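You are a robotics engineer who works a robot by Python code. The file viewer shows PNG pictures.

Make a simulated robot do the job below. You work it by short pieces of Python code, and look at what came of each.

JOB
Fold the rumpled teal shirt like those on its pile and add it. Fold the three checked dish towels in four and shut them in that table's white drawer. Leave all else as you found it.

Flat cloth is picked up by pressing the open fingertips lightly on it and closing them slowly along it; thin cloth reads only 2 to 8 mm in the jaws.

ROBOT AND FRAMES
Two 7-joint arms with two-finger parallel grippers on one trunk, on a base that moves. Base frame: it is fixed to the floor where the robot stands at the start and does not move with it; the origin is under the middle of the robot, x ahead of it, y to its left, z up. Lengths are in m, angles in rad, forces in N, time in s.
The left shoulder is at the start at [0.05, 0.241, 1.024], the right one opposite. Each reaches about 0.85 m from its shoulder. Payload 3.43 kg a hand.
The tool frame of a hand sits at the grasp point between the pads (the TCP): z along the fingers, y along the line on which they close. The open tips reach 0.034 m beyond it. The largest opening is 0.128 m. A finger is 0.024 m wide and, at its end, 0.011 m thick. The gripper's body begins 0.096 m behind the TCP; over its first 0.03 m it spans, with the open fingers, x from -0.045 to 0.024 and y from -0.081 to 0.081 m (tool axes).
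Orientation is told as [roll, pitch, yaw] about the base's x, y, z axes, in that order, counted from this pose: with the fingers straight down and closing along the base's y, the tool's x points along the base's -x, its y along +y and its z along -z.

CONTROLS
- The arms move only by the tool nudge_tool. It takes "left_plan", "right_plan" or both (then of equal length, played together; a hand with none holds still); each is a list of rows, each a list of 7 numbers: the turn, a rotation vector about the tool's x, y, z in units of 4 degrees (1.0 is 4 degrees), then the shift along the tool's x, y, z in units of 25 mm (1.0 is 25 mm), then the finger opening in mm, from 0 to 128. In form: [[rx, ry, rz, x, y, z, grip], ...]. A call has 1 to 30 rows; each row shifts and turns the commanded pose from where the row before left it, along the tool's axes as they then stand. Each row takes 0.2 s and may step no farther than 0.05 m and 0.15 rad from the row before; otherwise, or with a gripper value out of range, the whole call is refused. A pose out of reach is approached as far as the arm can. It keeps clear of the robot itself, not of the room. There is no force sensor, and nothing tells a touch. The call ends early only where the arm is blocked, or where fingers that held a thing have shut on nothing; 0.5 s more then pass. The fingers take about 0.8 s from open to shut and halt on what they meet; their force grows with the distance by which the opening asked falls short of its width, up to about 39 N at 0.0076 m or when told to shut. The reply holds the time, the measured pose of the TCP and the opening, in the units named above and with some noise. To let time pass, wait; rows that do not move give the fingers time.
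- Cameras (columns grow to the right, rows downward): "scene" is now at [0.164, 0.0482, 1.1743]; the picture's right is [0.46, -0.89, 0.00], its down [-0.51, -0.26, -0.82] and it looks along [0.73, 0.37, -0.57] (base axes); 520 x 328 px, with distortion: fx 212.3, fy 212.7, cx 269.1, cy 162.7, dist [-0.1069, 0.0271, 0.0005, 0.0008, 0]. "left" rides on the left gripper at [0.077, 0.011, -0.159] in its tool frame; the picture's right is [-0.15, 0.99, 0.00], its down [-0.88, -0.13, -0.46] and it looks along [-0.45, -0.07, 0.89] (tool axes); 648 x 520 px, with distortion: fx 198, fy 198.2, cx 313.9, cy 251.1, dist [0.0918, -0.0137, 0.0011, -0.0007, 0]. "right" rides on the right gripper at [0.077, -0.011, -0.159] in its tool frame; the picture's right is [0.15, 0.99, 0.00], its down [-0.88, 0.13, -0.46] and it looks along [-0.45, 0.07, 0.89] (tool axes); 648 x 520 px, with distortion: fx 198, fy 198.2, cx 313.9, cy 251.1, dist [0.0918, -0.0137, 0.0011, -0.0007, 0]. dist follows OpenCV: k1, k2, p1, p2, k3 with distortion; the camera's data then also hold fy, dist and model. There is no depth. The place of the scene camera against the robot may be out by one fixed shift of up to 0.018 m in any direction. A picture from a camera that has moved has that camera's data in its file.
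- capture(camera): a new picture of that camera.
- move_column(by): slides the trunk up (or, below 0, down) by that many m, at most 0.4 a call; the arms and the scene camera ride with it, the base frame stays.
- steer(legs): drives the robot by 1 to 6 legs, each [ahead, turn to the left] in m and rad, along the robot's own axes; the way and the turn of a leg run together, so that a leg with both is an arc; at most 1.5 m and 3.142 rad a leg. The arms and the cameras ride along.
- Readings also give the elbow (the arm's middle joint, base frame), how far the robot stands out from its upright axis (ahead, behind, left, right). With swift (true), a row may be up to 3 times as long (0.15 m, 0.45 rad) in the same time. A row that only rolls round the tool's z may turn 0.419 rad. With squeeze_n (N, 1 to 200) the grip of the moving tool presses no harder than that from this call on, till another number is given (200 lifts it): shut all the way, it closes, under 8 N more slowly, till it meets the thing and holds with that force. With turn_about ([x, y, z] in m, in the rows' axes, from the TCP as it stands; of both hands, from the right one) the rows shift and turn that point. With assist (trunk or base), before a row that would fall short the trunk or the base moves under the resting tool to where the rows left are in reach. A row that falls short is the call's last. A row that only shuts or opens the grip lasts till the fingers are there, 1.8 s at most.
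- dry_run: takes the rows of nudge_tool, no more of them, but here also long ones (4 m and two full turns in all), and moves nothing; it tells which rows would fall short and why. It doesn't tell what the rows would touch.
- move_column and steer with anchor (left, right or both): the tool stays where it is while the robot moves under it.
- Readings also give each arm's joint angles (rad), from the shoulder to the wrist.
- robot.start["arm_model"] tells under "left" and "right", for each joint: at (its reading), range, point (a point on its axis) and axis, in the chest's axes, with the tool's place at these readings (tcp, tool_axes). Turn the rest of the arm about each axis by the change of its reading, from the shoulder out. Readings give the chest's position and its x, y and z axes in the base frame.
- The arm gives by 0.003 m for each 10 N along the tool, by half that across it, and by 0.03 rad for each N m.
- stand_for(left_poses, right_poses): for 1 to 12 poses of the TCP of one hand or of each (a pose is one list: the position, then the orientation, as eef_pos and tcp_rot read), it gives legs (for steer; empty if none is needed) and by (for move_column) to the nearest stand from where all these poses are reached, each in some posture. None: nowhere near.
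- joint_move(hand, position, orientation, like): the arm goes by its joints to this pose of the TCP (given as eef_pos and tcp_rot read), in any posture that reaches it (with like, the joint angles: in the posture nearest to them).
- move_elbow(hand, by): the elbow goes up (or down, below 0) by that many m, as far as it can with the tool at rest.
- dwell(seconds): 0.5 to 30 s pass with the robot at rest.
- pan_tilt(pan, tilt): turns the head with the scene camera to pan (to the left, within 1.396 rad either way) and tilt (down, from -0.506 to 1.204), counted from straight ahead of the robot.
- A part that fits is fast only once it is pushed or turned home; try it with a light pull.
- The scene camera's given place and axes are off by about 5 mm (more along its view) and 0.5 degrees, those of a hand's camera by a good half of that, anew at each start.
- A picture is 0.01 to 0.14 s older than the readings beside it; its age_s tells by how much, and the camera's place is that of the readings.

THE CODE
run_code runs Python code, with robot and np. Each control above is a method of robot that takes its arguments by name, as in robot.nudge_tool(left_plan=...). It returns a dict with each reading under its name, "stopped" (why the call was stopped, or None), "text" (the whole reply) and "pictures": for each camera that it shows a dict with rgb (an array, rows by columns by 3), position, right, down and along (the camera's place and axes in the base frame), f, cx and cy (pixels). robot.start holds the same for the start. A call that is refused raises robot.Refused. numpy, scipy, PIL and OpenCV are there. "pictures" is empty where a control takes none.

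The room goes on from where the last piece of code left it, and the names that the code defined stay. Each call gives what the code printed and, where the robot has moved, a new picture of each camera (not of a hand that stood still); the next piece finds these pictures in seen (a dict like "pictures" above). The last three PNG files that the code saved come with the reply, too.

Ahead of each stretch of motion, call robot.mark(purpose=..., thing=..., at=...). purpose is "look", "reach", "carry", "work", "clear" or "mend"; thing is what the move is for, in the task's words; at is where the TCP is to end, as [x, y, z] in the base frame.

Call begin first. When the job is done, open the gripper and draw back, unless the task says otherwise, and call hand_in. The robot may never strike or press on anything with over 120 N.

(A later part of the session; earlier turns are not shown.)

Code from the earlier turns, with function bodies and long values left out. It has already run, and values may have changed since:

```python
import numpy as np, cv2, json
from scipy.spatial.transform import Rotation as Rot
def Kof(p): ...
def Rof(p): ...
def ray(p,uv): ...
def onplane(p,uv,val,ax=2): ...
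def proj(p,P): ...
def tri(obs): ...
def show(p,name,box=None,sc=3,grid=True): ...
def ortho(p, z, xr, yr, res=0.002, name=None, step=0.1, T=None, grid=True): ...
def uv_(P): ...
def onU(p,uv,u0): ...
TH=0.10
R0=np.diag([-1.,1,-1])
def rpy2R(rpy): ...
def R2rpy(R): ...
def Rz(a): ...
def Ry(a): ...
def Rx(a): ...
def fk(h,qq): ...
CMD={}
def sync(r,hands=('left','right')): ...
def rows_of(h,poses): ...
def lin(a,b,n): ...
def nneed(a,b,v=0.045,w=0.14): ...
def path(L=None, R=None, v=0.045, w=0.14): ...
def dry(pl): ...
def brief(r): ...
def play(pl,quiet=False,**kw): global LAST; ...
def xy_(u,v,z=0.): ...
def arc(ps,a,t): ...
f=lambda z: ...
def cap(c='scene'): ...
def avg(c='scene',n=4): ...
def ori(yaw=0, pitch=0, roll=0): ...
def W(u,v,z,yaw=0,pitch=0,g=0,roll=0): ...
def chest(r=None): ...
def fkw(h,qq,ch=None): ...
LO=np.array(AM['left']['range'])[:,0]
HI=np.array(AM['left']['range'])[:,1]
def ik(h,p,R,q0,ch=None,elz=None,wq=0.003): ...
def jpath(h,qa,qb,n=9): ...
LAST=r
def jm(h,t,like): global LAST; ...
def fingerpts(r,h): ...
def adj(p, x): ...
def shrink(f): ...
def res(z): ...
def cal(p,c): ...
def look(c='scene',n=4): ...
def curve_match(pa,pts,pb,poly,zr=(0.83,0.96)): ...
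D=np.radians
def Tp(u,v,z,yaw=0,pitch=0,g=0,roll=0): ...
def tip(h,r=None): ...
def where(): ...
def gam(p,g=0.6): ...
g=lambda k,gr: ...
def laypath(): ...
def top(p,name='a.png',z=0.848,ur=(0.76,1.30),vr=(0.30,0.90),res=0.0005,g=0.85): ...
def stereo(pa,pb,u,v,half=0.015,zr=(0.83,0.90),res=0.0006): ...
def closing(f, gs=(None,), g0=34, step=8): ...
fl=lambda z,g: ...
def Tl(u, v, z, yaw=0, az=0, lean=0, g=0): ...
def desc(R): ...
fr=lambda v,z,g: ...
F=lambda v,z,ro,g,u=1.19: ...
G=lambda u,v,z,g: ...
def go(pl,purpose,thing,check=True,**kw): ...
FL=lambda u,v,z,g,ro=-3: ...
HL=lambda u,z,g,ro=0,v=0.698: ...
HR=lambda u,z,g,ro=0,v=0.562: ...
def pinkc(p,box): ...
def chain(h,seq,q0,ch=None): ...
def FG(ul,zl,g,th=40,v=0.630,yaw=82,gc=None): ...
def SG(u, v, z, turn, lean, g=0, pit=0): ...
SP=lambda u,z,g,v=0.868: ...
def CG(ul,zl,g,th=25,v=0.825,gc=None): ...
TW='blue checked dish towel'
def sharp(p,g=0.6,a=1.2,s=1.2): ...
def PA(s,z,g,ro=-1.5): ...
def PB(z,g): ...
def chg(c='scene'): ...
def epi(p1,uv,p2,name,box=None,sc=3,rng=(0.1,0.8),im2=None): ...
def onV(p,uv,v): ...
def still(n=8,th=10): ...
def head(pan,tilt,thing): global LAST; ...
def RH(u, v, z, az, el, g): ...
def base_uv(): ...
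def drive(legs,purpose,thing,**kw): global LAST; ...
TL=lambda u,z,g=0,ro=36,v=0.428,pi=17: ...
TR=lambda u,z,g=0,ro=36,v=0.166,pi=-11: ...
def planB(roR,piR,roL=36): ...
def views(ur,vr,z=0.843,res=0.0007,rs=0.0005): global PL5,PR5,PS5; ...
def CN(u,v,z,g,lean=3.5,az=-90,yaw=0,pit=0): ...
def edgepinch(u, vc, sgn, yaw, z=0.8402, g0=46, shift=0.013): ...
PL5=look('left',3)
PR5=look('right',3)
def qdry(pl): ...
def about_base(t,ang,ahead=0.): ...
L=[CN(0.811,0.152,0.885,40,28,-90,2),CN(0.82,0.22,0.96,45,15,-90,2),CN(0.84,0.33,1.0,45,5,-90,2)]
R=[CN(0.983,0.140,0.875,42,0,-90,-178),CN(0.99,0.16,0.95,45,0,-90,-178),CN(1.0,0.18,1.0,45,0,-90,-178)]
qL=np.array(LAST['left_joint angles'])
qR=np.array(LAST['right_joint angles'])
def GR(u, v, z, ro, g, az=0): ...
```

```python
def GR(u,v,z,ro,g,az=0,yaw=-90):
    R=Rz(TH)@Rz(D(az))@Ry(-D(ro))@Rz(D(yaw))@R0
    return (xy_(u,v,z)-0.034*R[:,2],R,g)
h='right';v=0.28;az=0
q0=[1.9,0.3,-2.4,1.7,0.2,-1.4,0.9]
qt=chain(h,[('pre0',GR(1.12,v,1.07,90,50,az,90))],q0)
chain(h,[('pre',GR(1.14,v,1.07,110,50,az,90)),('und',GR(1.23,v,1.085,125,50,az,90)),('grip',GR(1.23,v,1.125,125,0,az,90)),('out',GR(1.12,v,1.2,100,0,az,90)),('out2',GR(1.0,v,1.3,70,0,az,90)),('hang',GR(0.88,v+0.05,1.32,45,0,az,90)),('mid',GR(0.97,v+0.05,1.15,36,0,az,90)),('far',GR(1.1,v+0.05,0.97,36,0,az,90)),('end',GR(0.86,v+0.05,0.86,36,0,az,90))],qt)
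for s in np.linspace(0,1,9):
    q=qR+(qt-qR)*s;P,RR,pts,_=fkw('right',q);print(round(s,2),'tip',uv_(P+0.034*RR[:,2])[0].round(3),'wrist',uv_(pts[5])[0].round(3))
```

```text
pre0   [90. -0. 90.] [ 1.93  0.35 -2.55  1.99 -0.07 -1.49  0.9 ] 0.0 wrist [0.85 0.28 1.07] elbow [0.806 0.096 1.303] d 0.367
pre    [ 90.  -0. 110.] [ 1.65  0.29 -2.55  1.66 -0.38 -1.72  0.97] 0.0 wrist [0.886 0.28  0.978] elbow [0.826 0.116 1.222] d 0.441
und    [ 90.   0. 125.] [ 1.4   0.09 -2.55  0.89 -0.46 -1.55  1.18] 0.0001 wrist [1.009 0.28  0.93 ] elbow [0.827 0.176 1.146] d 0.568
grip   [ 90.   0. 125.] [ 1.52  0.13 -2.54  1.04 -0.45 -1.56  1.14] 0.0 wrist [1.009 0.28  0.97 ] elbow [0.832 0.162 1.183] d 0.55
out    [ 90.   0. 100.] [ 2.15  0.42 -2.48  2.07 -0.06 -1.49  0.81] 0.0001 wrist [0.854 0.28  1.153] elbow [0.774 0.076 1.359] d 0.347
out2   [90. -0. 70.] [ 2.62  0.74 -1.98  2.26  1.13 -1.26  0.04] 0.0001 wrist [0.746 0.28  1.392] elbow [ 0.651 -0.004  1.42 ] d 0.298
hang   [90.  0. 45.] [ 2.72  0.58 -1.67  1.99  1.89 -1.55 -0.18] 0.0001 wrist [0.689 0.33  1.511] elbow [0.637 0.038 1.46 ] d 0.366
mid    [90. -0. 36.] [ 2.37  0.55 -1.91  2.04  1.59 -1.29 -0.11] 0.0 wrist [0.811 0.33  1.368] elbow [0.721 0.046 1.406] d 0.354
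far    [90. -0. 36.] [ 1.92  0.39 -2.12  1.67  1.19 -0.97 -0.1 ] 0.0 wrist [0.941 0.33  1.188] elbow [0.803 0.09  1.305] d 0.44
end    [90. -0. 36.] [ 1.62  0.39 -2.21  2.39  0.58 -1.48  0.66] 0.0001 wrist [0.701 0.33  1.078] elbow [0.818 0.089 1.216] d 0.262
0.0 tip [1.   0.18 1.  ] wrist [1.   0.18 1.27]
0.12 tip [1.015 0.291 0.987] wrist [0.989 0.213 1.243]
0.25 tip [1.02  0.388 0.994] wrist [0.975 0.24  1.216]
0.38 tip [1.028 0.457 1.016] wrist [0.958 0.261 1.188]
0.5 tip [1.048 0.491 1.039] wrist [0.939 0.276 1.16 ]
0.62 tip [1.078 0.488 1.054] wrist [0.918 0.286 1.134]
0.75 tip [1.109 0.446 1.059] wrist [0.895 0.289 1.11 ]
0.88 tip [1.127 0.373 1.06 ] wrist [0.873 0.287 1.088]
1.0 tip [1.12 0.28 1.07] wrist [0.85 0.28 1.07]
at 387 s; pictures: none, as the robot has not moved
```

```python
TW='green checked dish towel'
go(path(L=[Tl(0.97,0.51,1.05,-45,0,48,50),GR(1.10,0.62,1.08,95,50)],v=0.045,w=0.14),'reach',TW)
t=GR(1.12,0.27,1.08,97,50,0,90)
qt,e=ik('right',t[0],t[1],qt)
def R2rpy(R): return Rot.from_matrix(R@R0.T).as_euler('xyz')
print(np.abs(rpy2R(R2rpy(t[1]))-t[1]).max(),qt.round(2))
robot.mark(purpose='reach',thing=TW,at=[float(x) for x in t[0]])
r_=robot.joint_move(hand='right',position=[float(x) for x in t[0]],orientation=[float(x) for x in R2rpy(t[1])],like=[float(x) for x in qt])
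LAST=r_;sync(r_,['right']);print(r_['stopped']);brief(r_);where()
```

```text
DRY 18 every row is in reach
t 390.9 stopped None base [0.4298, 0.4738, 0.103] chest z 1.2148 out [0.63, 0.28, 0.45, 0.5]
  left [0.9999 0.7239 1.0767] [ 1.662  0.004 -1.473] gap 0.049 err mm [ 1.   0.6 -0.3] 0.006 q [1.869, 0.51, -2.536, 2.047, -0.281, -1.566, 0.84] el [0.706, 0.891, 1.28]
  right [0.9773 0.279  1.0353] [-0.002  0.004 -3.009] gap 0.0455 err mm [0.3 0.1 1.3] 0.005 q [1.782, 0.745, -1.712, 1.473, -1.419, 1.585, 0.688] el [0.758, 0.073, 1.263]
left tip [1.101  0.6204 1.0798] elbow [0.7914 0.8161 1.28  ]
right tip [1.0004 0.1801 1.0013] elbow [ 0.7615 -0.003   1.263 ]
5.828670879282072e-16 [ 1.86  0.38 -2.55  1.95 -0.21 -1.59  0.9 ]
None
t 395.6 stopped None base [0.4298, 0.4738, 0.103] chest z 1.2193 out [0.65, 0.28, 0.45, 0.47]
  left [0.9995 0.7233 1.0767] [ 1.66   0.002 -1.471] gap 0.049 err mm [ 0.6 -0.  -0.3] 0.003 q [1.857, 0.504, -2.538, 2.04, -0.284, -1.573, 0.845] el [0.708, 0.89, 1.282]
  right [1.0545 0.3769 1.0756] [-1.695  0.004  1.672] gap 0.0455 err mm [0. 0. 0.] 0.000 q [1.66, 0.569, -2.283, 1.936, -0.387, -1.513, 0.658] el [0.787, 0.118, 1.23]
left tip [1.1006 0.6199 1.0797] elbow [0.7933 0.8149 1.282 ]
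right tip [1.1206 0.2698 1.0798] elbow [0.7948 0.0388 1.23  ]
at 396 s; pictures: scene, right, left
```

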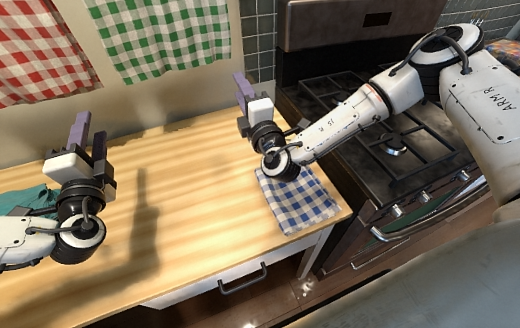

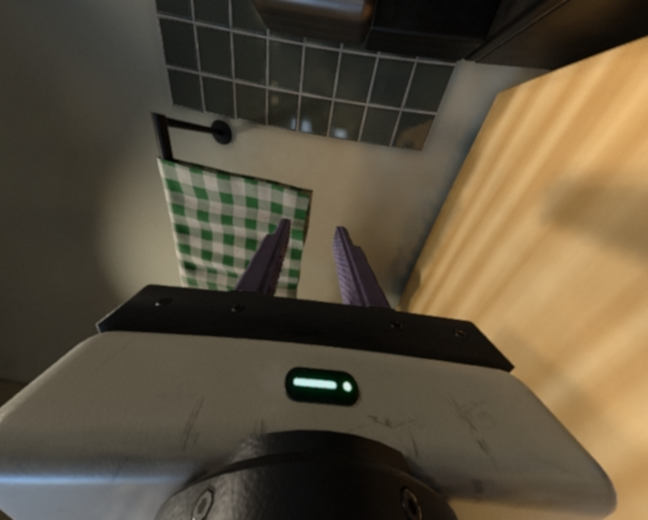

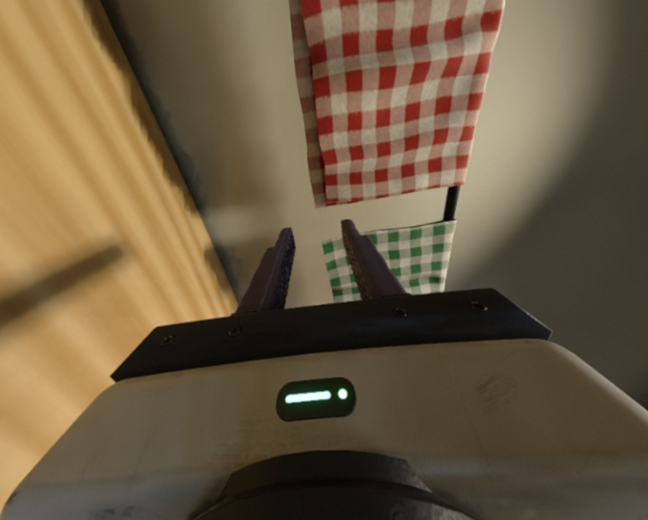

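```python
PS5=look('scene',5);PL5=look('left',5);PR5=look('right',5)
show(gam(PS5,0.7),'s.png',(80,0,250,110),6)
show(gam(PL5,0.6),'l.png',(295,170,475,310),5);show(gam(PR5,0.6),'r.png',(145,140,325,305),5)
```

```text
at 396 s; pictures: s.png, l.png, r.png
```

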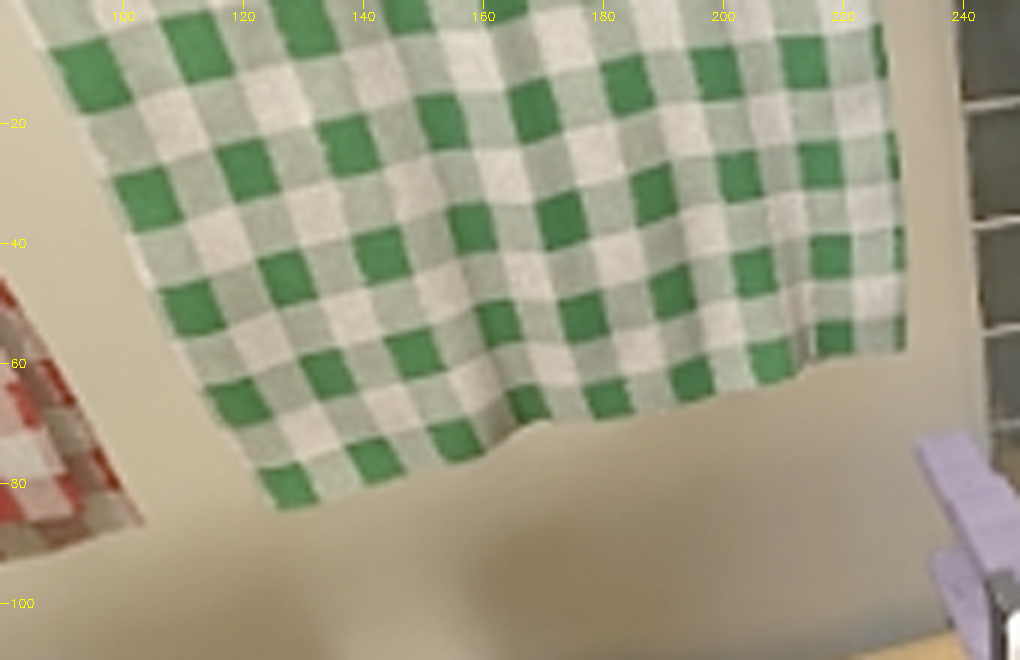

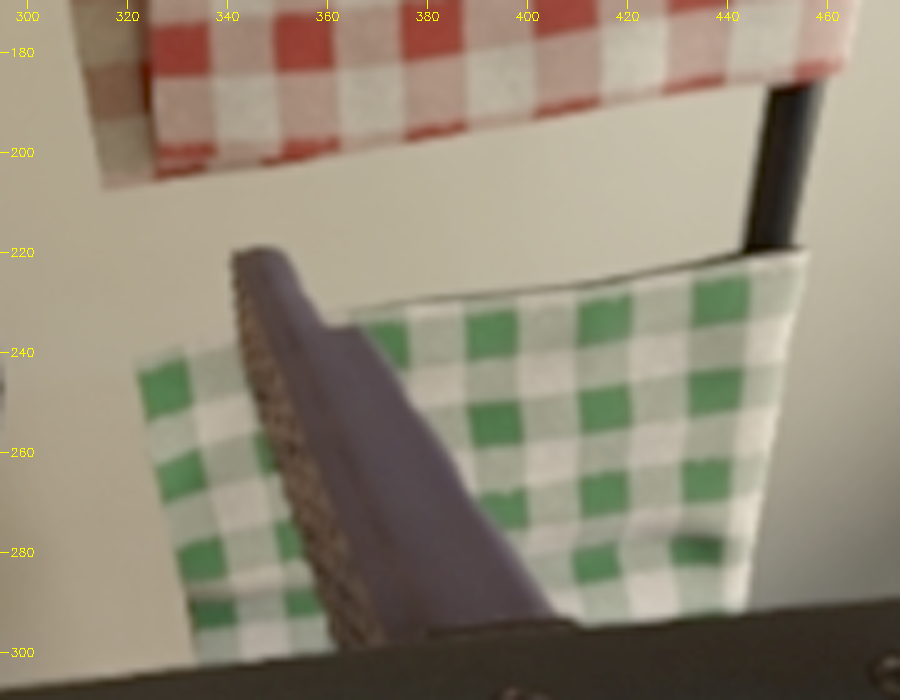

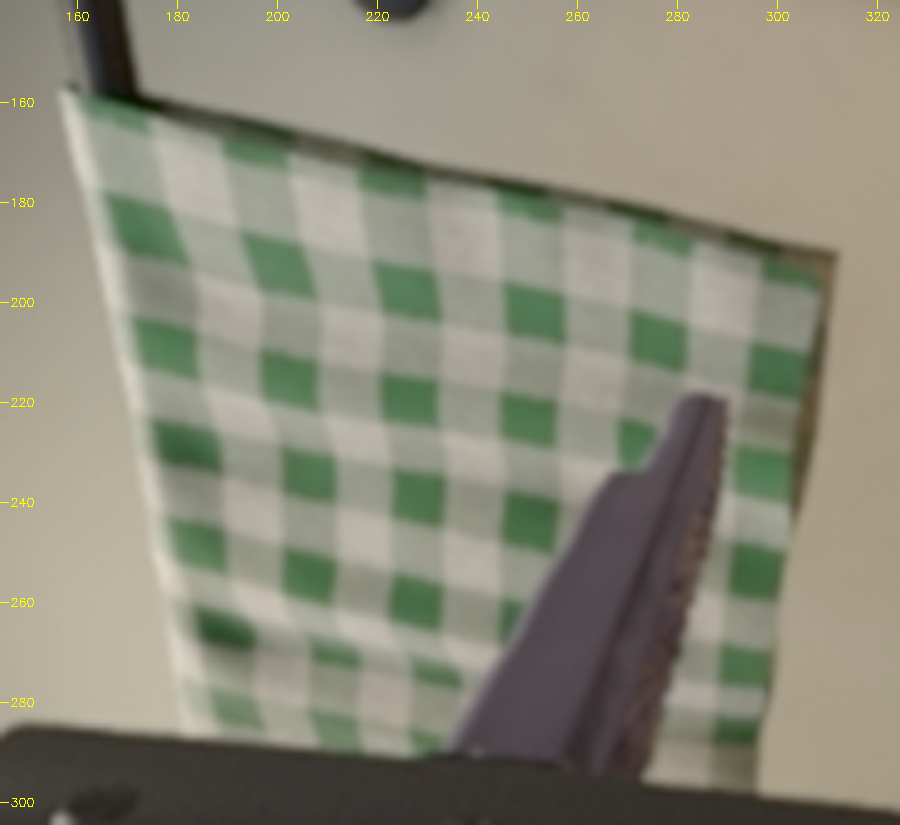

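```python
def T2(*o):
    X,e=tri(list(o));print(uv_(X)[0].round(4),e)
print('FL');T2((PS5,(126,84.3)),(PL5,(322.2,243)))
print('sq1 right-bottom');T2((PS5,(132.3,83)),(PL5,(324.5,253.5)))
print('sq2 left-bottom');T2((PS5,(140.5,80)),(PL5,(326,263.5)))
print('sq2 right-bottom');T2((PS5,(146.8,78)),(PL5,(327.5,270)))
print('FR');T2((PS5,(230.3,57.8)),(PR5,(308.5,196)))
print('sq r');T2((PS5,(221.5,58.3)),(PR5,(306.5,210)))
print('sq r2');T2((PS5,(215.5,58.7)),(PR5,(305,218.5)))
print('sq r3');T2((PS5,(212,62)),(PR5,(303.5,230)))
print('red back R');T2((PS5,(103.5,87)),(PL5,(315.3,207)))
print('red front R');T2((PS5,(93,85.5)),(PL5,(326,203)))
def onU(p,px,u):
    d=ray(p,px)[0];o=np.array(p['position']);n=Rz(TH)@np.array([1.,0,0]);t=(u-o@n)/(d@n);return uv_(o+t*d)[0].round(4)
for u in (1.25,1.27,1.29,1.31): print(u,onU(PR5,(312.3,190),u),onU(PR5,(166,160),u),onU(PL5,(448.5,220),u))
print(uv_(PR5['position']),uv_(PL5['position']),uv_(PS5['position']))
```

```text
FL
[1.2222 0.5516 1.0899] [array([-0.8, -0.6]), array([-0.9,  0.9])]
sq1 right-bottom
[1.2166 0.5339 1.0912] [array([-0.6, -0.5]), array([-0.7,  0.7])]
sq2 left-bottom
[1.2199 0.5118 1.092 ] [array([-0.4, -0.3]), array([-0.5,  0.4])]
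sq2 right-bottom
[1.2226 0.4955 1.0928] [array([-0.5, -0.5]), array([-0.7,  0.6])]
FR
[1.2277 0.2573 1.0977] [array([ 0.7, -0.9]), array([1.1, 2. ])]
sq r
[1.2357 0.2811 1.0984] [array([ 0.8, -1.1]), array([1.2, 2.2])]
sq r2
[1.2408 0.2973 1.0991] [array([ 0.9, -1.3]), array([1.4, 2.4])]
sq r3
[1.2263 0.3113 1.0975] [array([ 0.7, -1.2]), array([1.4, 2.1])]
red back R
[1.2393 0.6112 1.089 ] [array([-0.6, -0.3]), array([-0.6,  0.7])]
red front R
[1.216  0.622  1.1067] [array([0.4, 0.2]), array([ 0.4, -0.4])]
1.25 [1.25   0.2494 1.0976] [1.25   0.248  1.3258] [1.25   0.5408 1.3275]
1.27 [1.27   0.253  1.0997] [1.27   0.2515 1.3421] [1.27   0.5315 1.3426]
1.29 [1.29   0.2566 1.1017] [1.29   0.255  1.3585] [1.29   0.5222 1.3578]
1.31 [1.31   0.2601 1.1038] [1.31   0.2585 1.3748] [1.31   0.5129 1.373 ]
[[0.9308 0.1922 1.0648]] [[0.9124 0.6976 1.0712]] [[0.6143 0.3924 1.3497]]
at 396 s; pictures: none, as the robot has not moved
```

```python
PLa,PRa,PSa=PL5,PR5,PS5
L=[GR(1.185,0.534,1.094,127,66)];R=[GR(1.19,0.276,1.10,127,66,0,90)]
go(path(L=L,R=R,v=0.03,w=0.09),'reach',TW)
PS5=look('scene',5);PL5=look('left',5);PR5=look('right',5)
show(gam(PL5,0.6),'l.png',(245,150,425,310),5);show(gam(PR5,0.6),'r.png',(205,150,385,310),5)
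show(gam(PS5,0.7),'s.png',(90,10,260,130),6)
```

```text
DRY 7 every row is in reach
t 397.9 stopped None base [0.4298, 0.4738, 0.103] chest z 1.2196 out [0.74, 0.28, 0.35, 0.39]
  left [1.0995 0.6465 1.0732] [ 2.217 -0.004 -1.468] gap 0.067 err mm [ 0.7 -0.4 -0.3] 0.005 q [1.267, 0.168, -2.129, 1.031, -0.833, -1.576, 0.89] el [0.739, 0.788, 1.117]
  right [1.1293 0.3906 1.0797] [-2.215 -0.007  1.674] gap 0.0664 err mm [-0.2 -0.1  0.2] 0.008 q [1.319, 0.307, -2.176, 1.127, -0.845, -1.578, 0.96] el [0.797, 0.195, 1.134]
left tip [1.1857 0.5337 1.0937] elbow [0.814  0.7103 1.117 ]
right tip [1.1898 0.2759 1.1001] elbow [0.8125 0.1145 1.134 ]
at 398 s; pictures: scene, right, left, l.png, r.png, s.png
```

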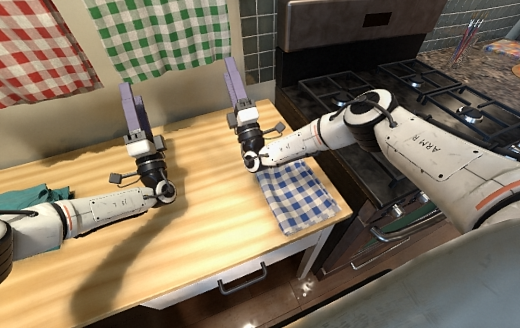

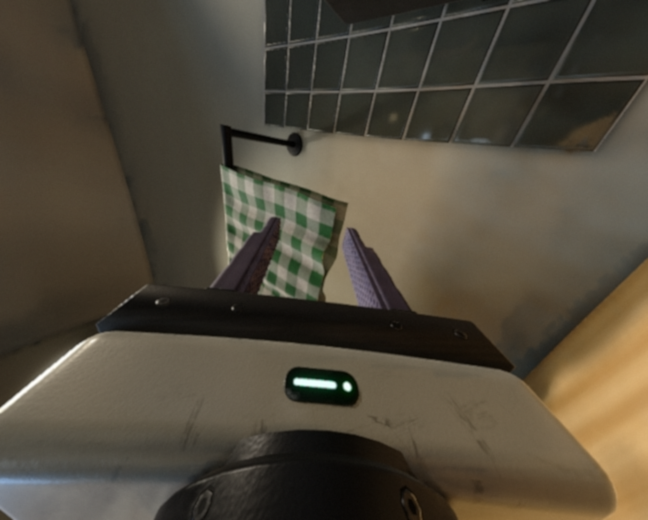

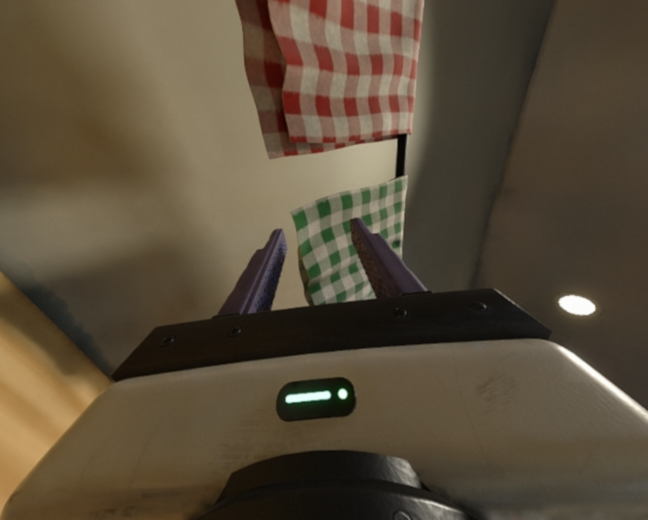

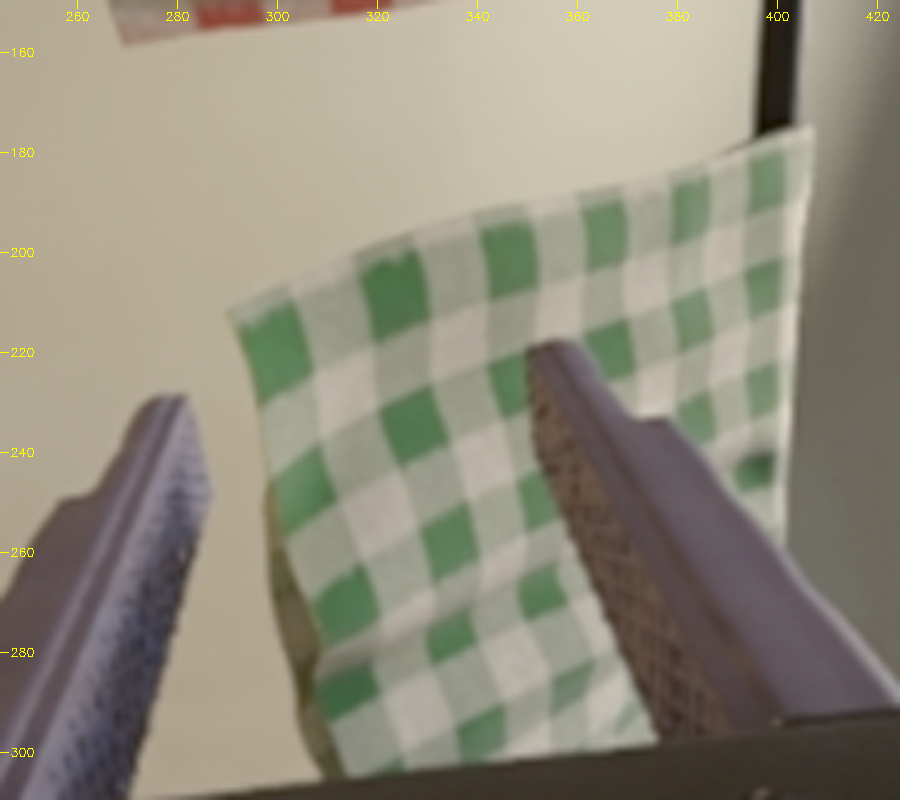

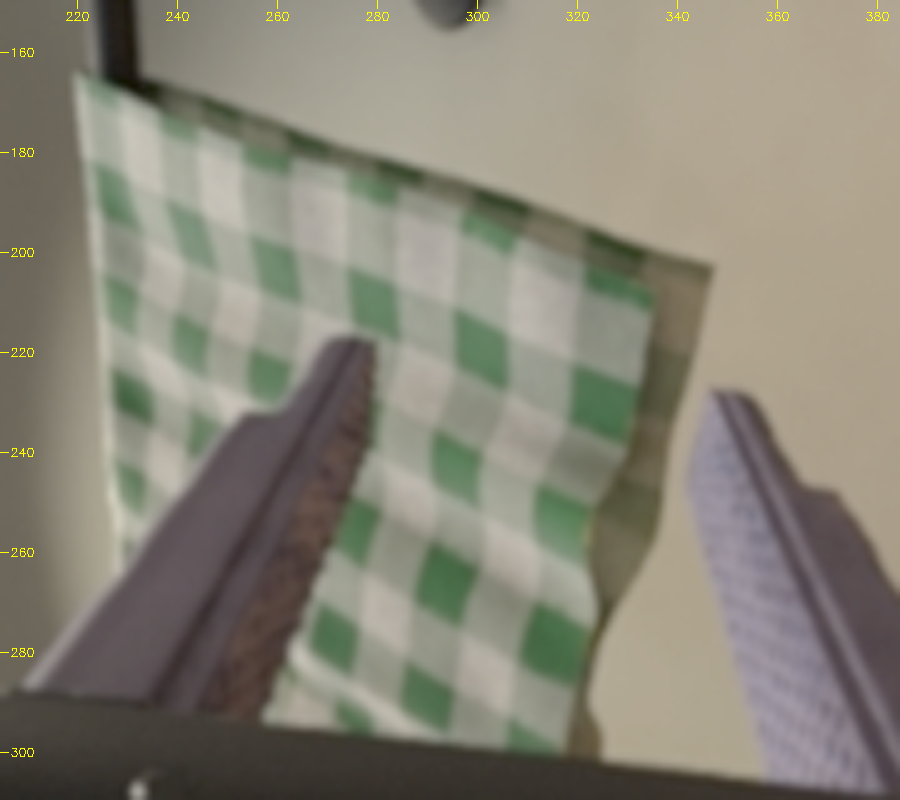

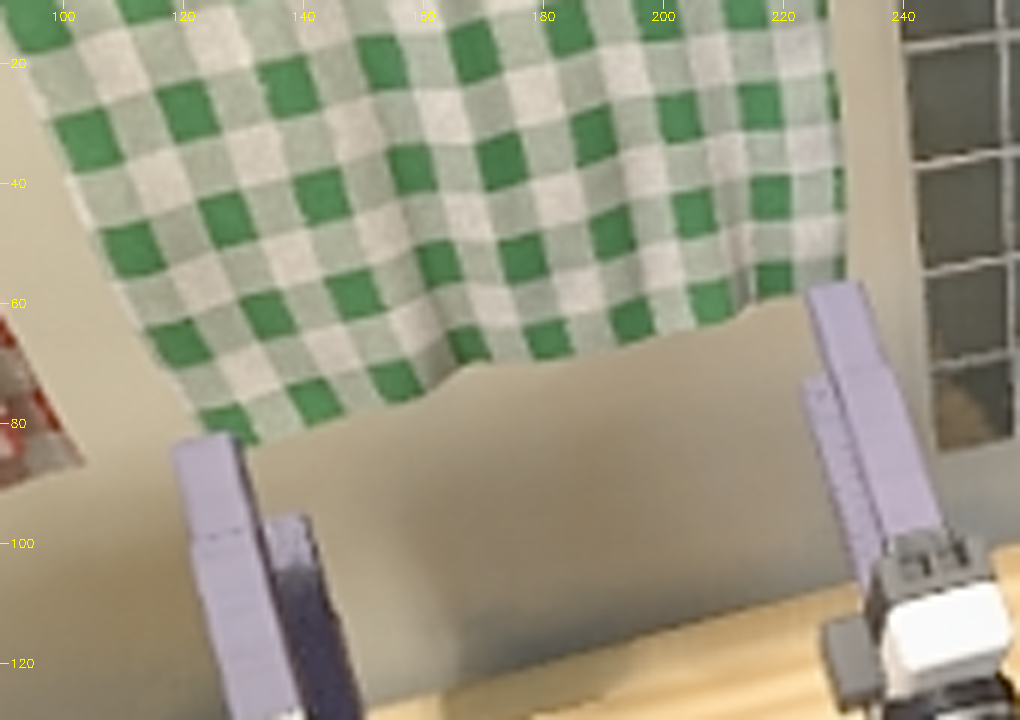

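```python
T2((PLa,(322.2,243)),(PL5,(292,215.5)))
T2((PLa,(324.5,253.5)),(PL5,(296.5,230.5)))
T2((PLa,(326,263.5)),(PL5,(299,246)))
T2((PLa,(331,241.3)),(PL5,(302.5,209.5)))
print('R')
T2((PRa,(308.5,196)),(PR5,(335.7,208)))
T2((PRa,(306.5,210)),(PR5,(332.5,226)))
T2((PRa,(305,218.5)),(PR5,(330,237.5)))
T2((PRa,(312.3,190)),(PR5,(347,202.5)))
print('3 views')
T2((PRa,(306.5,210)),(PR5,(332.5,226)),(PS5,(221.5,58.3)))
T2((PLa,(324.5,253.5)),(PL5,(296.5,230.5)),(PS5,(132.3,83)))
print('red');T2((PLa,(315.3,207)),(PL5,(269,158.7)))
for h in ('left','right'):
    p,R,g=CMD[h]
    for s in (1,-1):
        for x in (0.012,-0.012):
            X=p+R@np.array([x,s*0.033,0.034]);print(h,uv_(X)[0].round(3),proj(PS5,X)[0].round(1),proj(PL5 if h=='left' else PR5,X)[0].round(1))
```

```text
[1.2297 0.5486 1.0925] [array([0.2, 0.5]), array([-0.5, -0.7])]
[1.227  0.5295 1.0934] [array([-0.,  0.]), array([ 0., -0.])]
[1.2284 0.5079 1.0934] [array([-0.1, -0.2]), array([0.2, 0.3])]
[1.2286 0.5505 1.1078] [array([-0. , -0.1]), array([0.1, 0.1])]
R
[1.2348 0.2554 1.1006] [array([-0. , -0.5]), array([-0.1,  0.7])]
[1.2363 0.2776 1.101 ] [array([-0. , -0.4]), array([-0.1,  0.5])]
[1.2363 0.2924 1.1014] [array([-0. ,  0.1]), array([-0. , -0.1])]
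[1.256  0.2502 1.0983] [array([-0. , -0.1]), array([-0. ,  0.2])]
3 views
[1.2357 0.2797 1.0993] [array([0.8, 1.2]), array([0.5, 2.6]), array([ 1.3, -1.4])]
[1.2188 0.5333 1.0904] [array([-1.3,  0.5]), array([ 1. , -0.8]), array([-0.1, -0.5])]
red
[1.2519 0.6083 1.0912] [array([0.2, 0.3]), array([-0.4, -0.5])]
left [1.165 0.546 1.12 ] [120.   82.4] [349.6 218.6]
left [1.165 0.522 1.12 ] [130.4  80. ] [351.1 240.7]
left [1.205 0.546 1.068] [131.   93.8] [283.8 228. ]
left [1.205 0.522 1.068] [140.1  91.5] [288.7 249.2]
right [1.21  0.264 1.074] [231.5  67.9] [343.8 227.3]
right [1.21  0.288 1.074] [223.5  69.5] [339.2 248.3]
right [1.17  0.264 1.126] [233.   54.7] [278.8 218.6]
right [1.17  0.288 1.126] [224.1  56.4] [277.5 240.5]
at 398 s; pictures: none, as the robot has not moved
```

```python
def SC(e,d,c,g,a=37,yaw=-90,az=0):
    # e: cloth edge point (u,v,z); tips d beyond it along the fingers, centre c above it along the closing line
    fa=np.array([np.cos(D(a))*np.cos(D(az)),np.cos(D(a))*np.sin(D(az)),np.sin(D(a))]);ca=np.array([-np.sin(D(a))*np.cos(D(az)),-np.sin(D(a))*np.sin(D(az)),np.cos(D(a))])
    p=np.array(e)+d*fa+c*ca
    return GR(p[0],p[1],p[2],90+a,g,az,yaw)
eL=(1.2275,0.534,1.093);eR=(1.236,0.273,1.101)
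L=[SC(eL,-0.012,0.017,42),SC(eL,0.006,0.016,40),SC(eL,0.021,0.017,38)]
R=[SC(eR,-0.012,0.017,42,yaw=90),SC(eR,0.006,0.016,40,yaw=90),SC(eR,0.021,0.017,38,yaw=90)]
go(path(L=L,R=R,v=0.009),'reach',TW)
PS5=look('scene',5);PL5=look('left',5);PR5=look('right',5)
show(gam(PL5,0.6),'l.png',(255,170,385,300),7);show(gam(PR5,0.6),'r.png',(245,170,375,300),7)
show(gam(PS5,0.7),'s.png',(90,10,260,130),6)
```

```text
DRY 9 every row is in reach
t 400.3 stopped None base [0.4298, 0.4738, 0.103] chest z 1.2196 out [0.79, 0.28, 0.32, 0.37]
  left [1.1478 0.6519 1.099 ] [ 2.218 -0.004 -1.468] gap 0.0391 err mm [0.3 0.1 0.2] 0.005 q [1.278, 0.087, -2.091, 0.787, -0.826, -1.41, 0.979] el [0.745, 0.763, 1.12]
  right [1.1817 0.3932 1.1069] [-2.218 -0.007  1.674] gap 0.038 err mm [-0.4  0.2  0.1] 0.008 q [1.326, 0.225, -2.131, 0.874, -0.836, -1.407, 1.054] el [0.801, 0.221, 1.135]
left tip [1.2343 0.5342 1.1195] elbow [0.8175 0.6848 1.12  ]
right tip [1.2422 0.2732 1.1274] elbow [0.8191 0.1399 1.135 ]
at 401 s; pictures: scene, right, left, l.png, r.png, s.png
```

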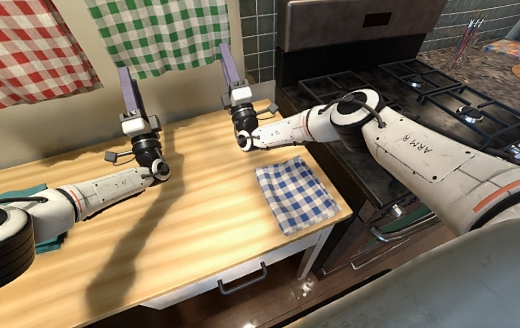

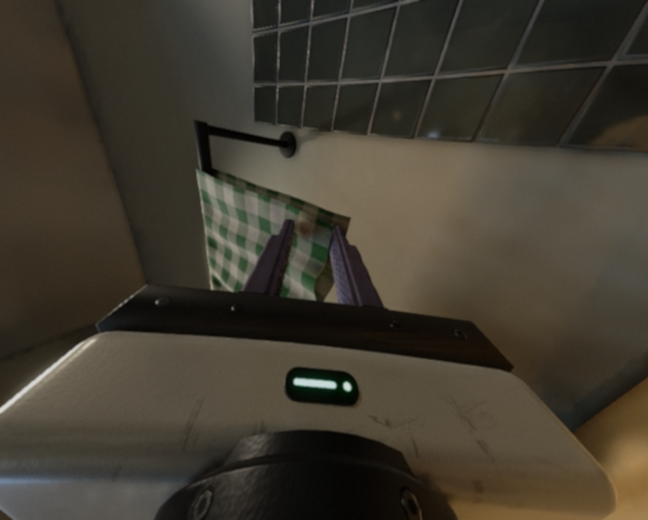

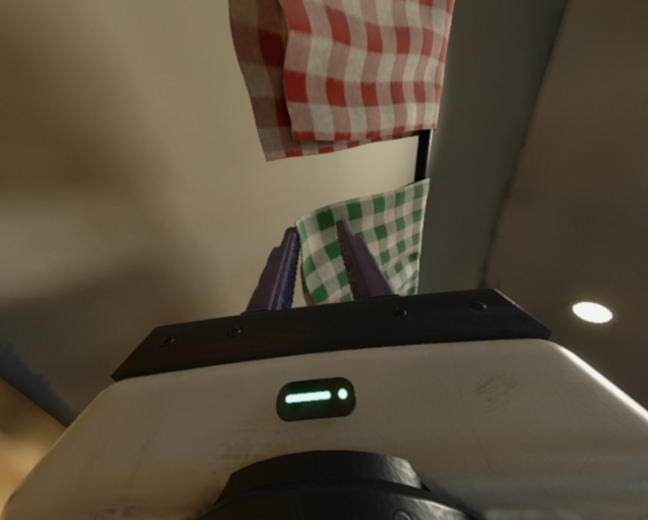

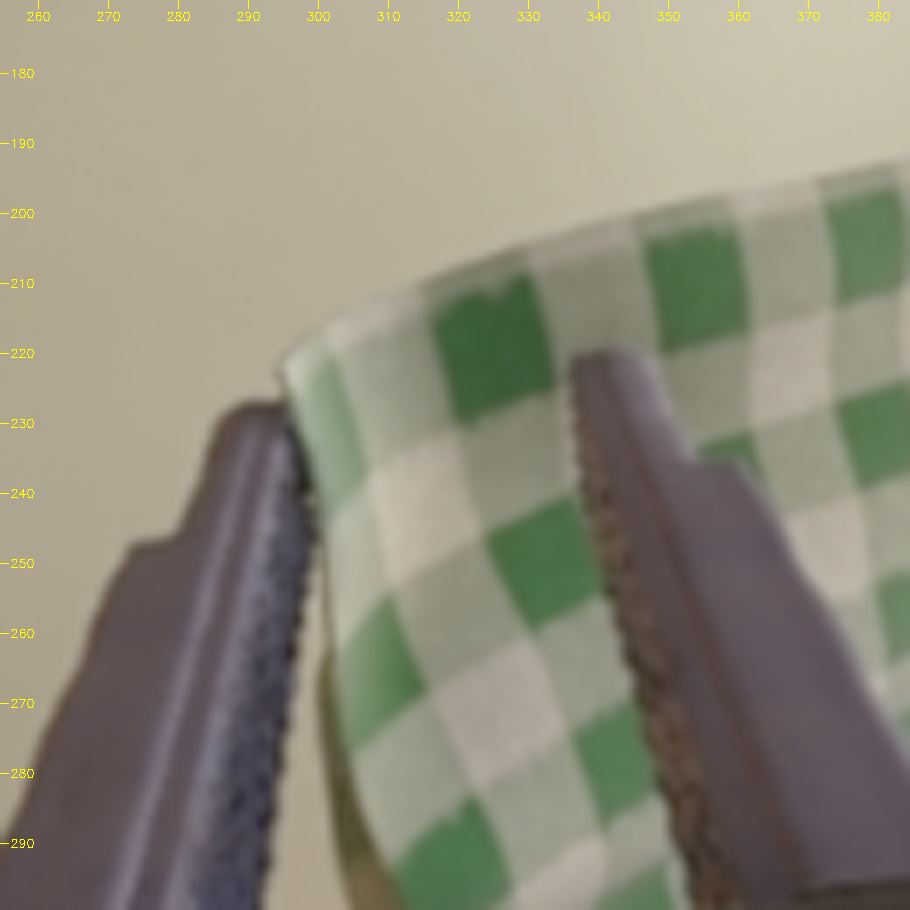

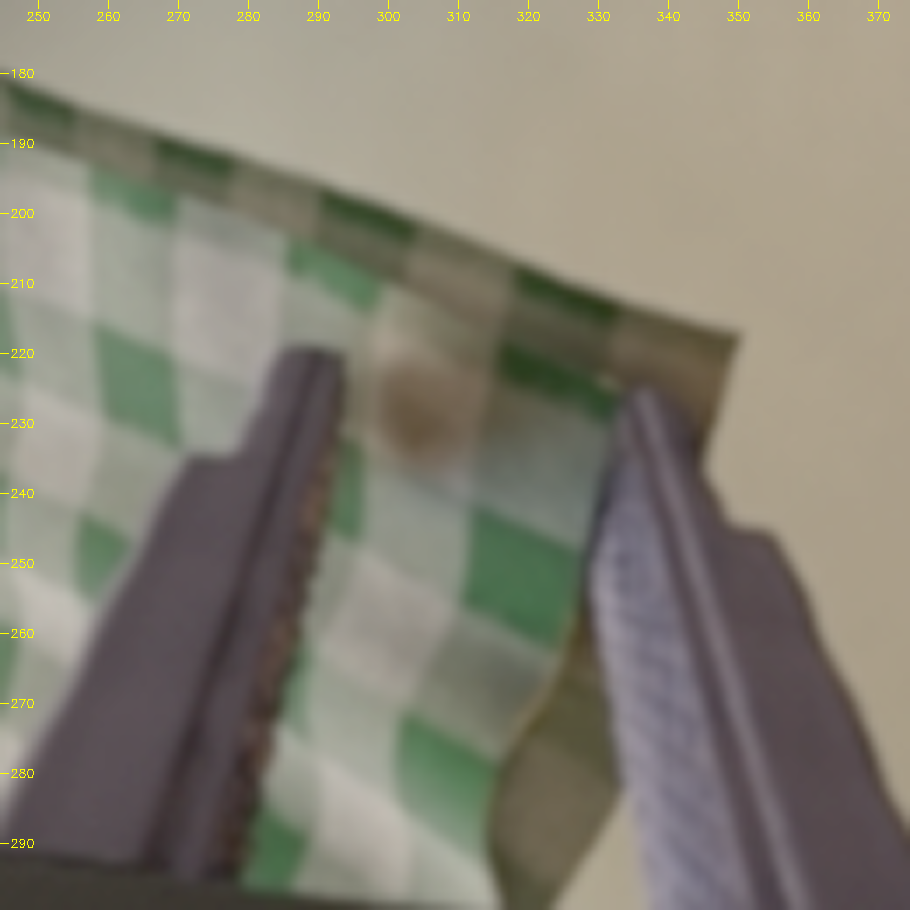

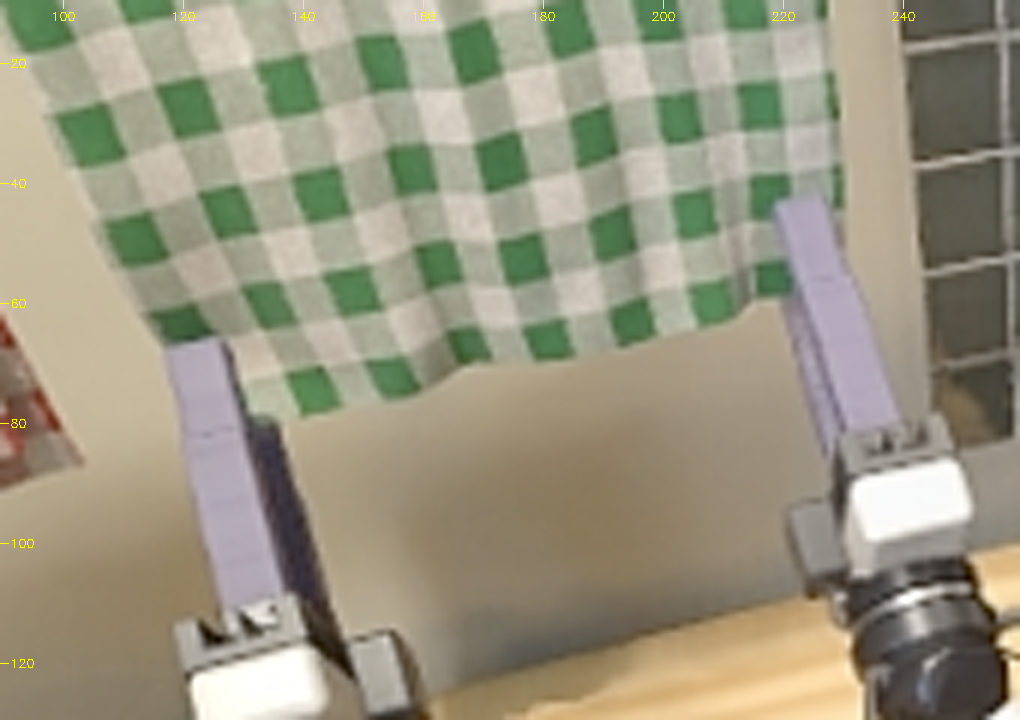

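```python
go(path(L=[SC(eL,0.021,0.009,38)],v=0.009),'reach',TW)
PL5=look('left',5)
show(gam(PL5,0.6),'l.png',(255,170,385,300),7)
```

```text
DRY 1 every row is in reach
t 401.2 stopped None base [0.4298, 0.4737, 0.103] chest z 1.2196 out [0.79, 0.28, 0.32, 0.37]
  left [1.1525 0.6522 1.0923] [ 2.22  -0.002 -1.468] gap 0.0391 err mm [ 0.2 -0.1 -0.1] 0.005 q [1.251, 0.056, -2.093, 0.709, -0.834, -1.391, 1.014] el [0.744, 0.753, 1.113]
  right [1.1817 0.393  1.1067] [-2.218 -0.007  1.674] gap 0.038 err mm [-0.4  0.  -0.1] 0.008 q [1.326, 0.225, -2.131, 0.876, -0.836, -1.407, 1.054] el [0.801, 0.221, 1.135]
left tip [1.2389 0.534  1.1129] elbow [0.8155 0.675  1.113 ]
right tip [1.2422 0.273  1.1272] elbow [0.8191 0.1399 1.135 ]
at 402 s; pictures: scene, left, l.png
```

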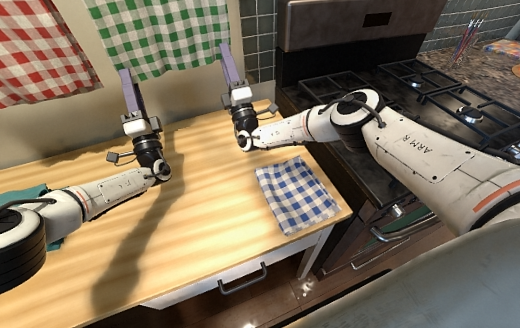

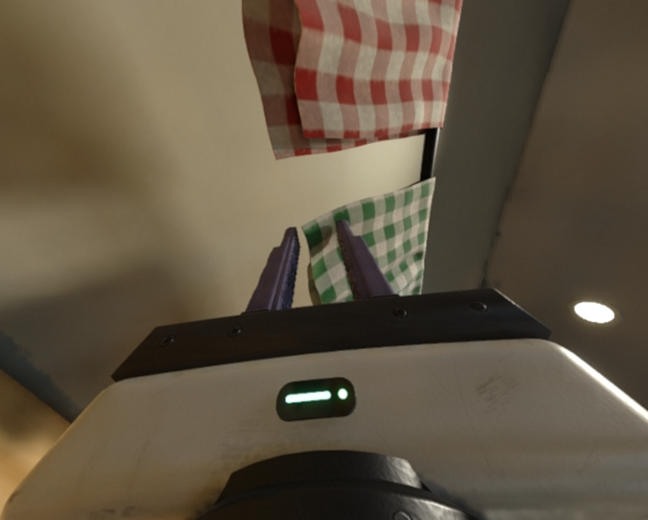

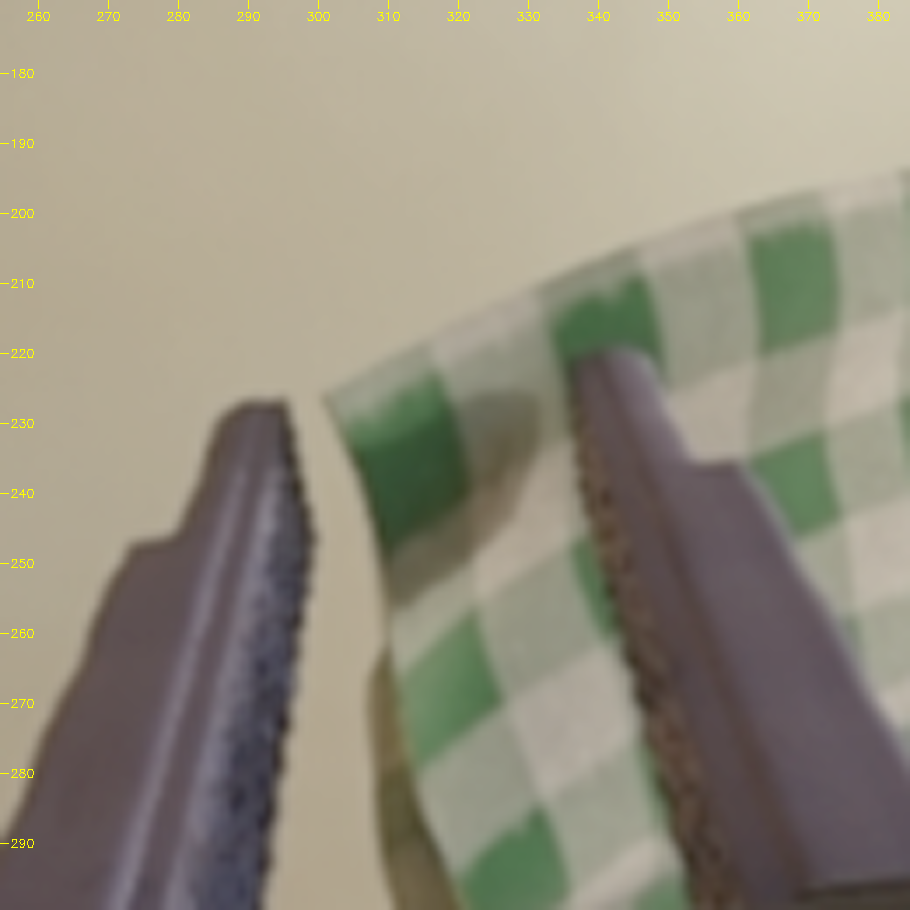

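```python
L=[SC(eL,0.021,0.019,36),SC(eL,0.022,0.019,26),SC(eL,0.023,0.018,15),SC(eL,0.024,0.018,0),SC(eL,0.024,0.018,0)]
R=[SC(eR,0.021,0.019,36,yaw=90),SC(eR,0.022,0.019,26,yaw=90),SC(eR,0.023,0.018,15,yaw=90),SC(eR,0.024,0.018,0,yaw=90),SC(eR,0.024,0.018,0,yaw=90)]
go(path(L=L,R=R,v=0.012),'reach',TW)
PS5=look('scene',5);PL5=look('left',5);PR5=look('right',5)
show(gam(PL5,0.6),'l.png',(255,170,385,300),7);show(gam(PR5,0.6),'r.png',(245,170,375,300),7)
show(gam(PS5,0.7),'s.png',(90,10,260,130),6)
```

```text
DRY 5 every row is in reach
t 404.3 stopped None base [0.4298, 0.4738, 0.103] chest z 1.2196 out [0.78, 0.28, 0.33, 0.37]
  left [1.1492 0.6533 1.1012] [ 2.218 -0.002 -1.466] gap 0.0026 err mm [-0.1  1.3 -0.2] 0.005 q [1.279, 0.091, -2.082, 0.787, -0.831, -1.403, 0.977] el [0.745, 0.764, 1.121]
  right [1.1839 0.3928 1.1092] [-2.218 -0.005  1.674] gap 0.002 err mm [ 0.1 -0.4 -0.2] 0.006 q [1.328, 0.225, -2.128, 0.867, -0.838, -1.398, 1.058] el [0.801, 0.221, 1.136]
left tip [1.2358 0.5355 1.1217] elbow [0.8176 0.6858 1.121 ]
right tip [1.2443 0.2726 1.1297] elbow [0.8191 0.1399 1.136 ]
at 405 s; pictures: scene, right, left, l.png, r.png, s.png
```

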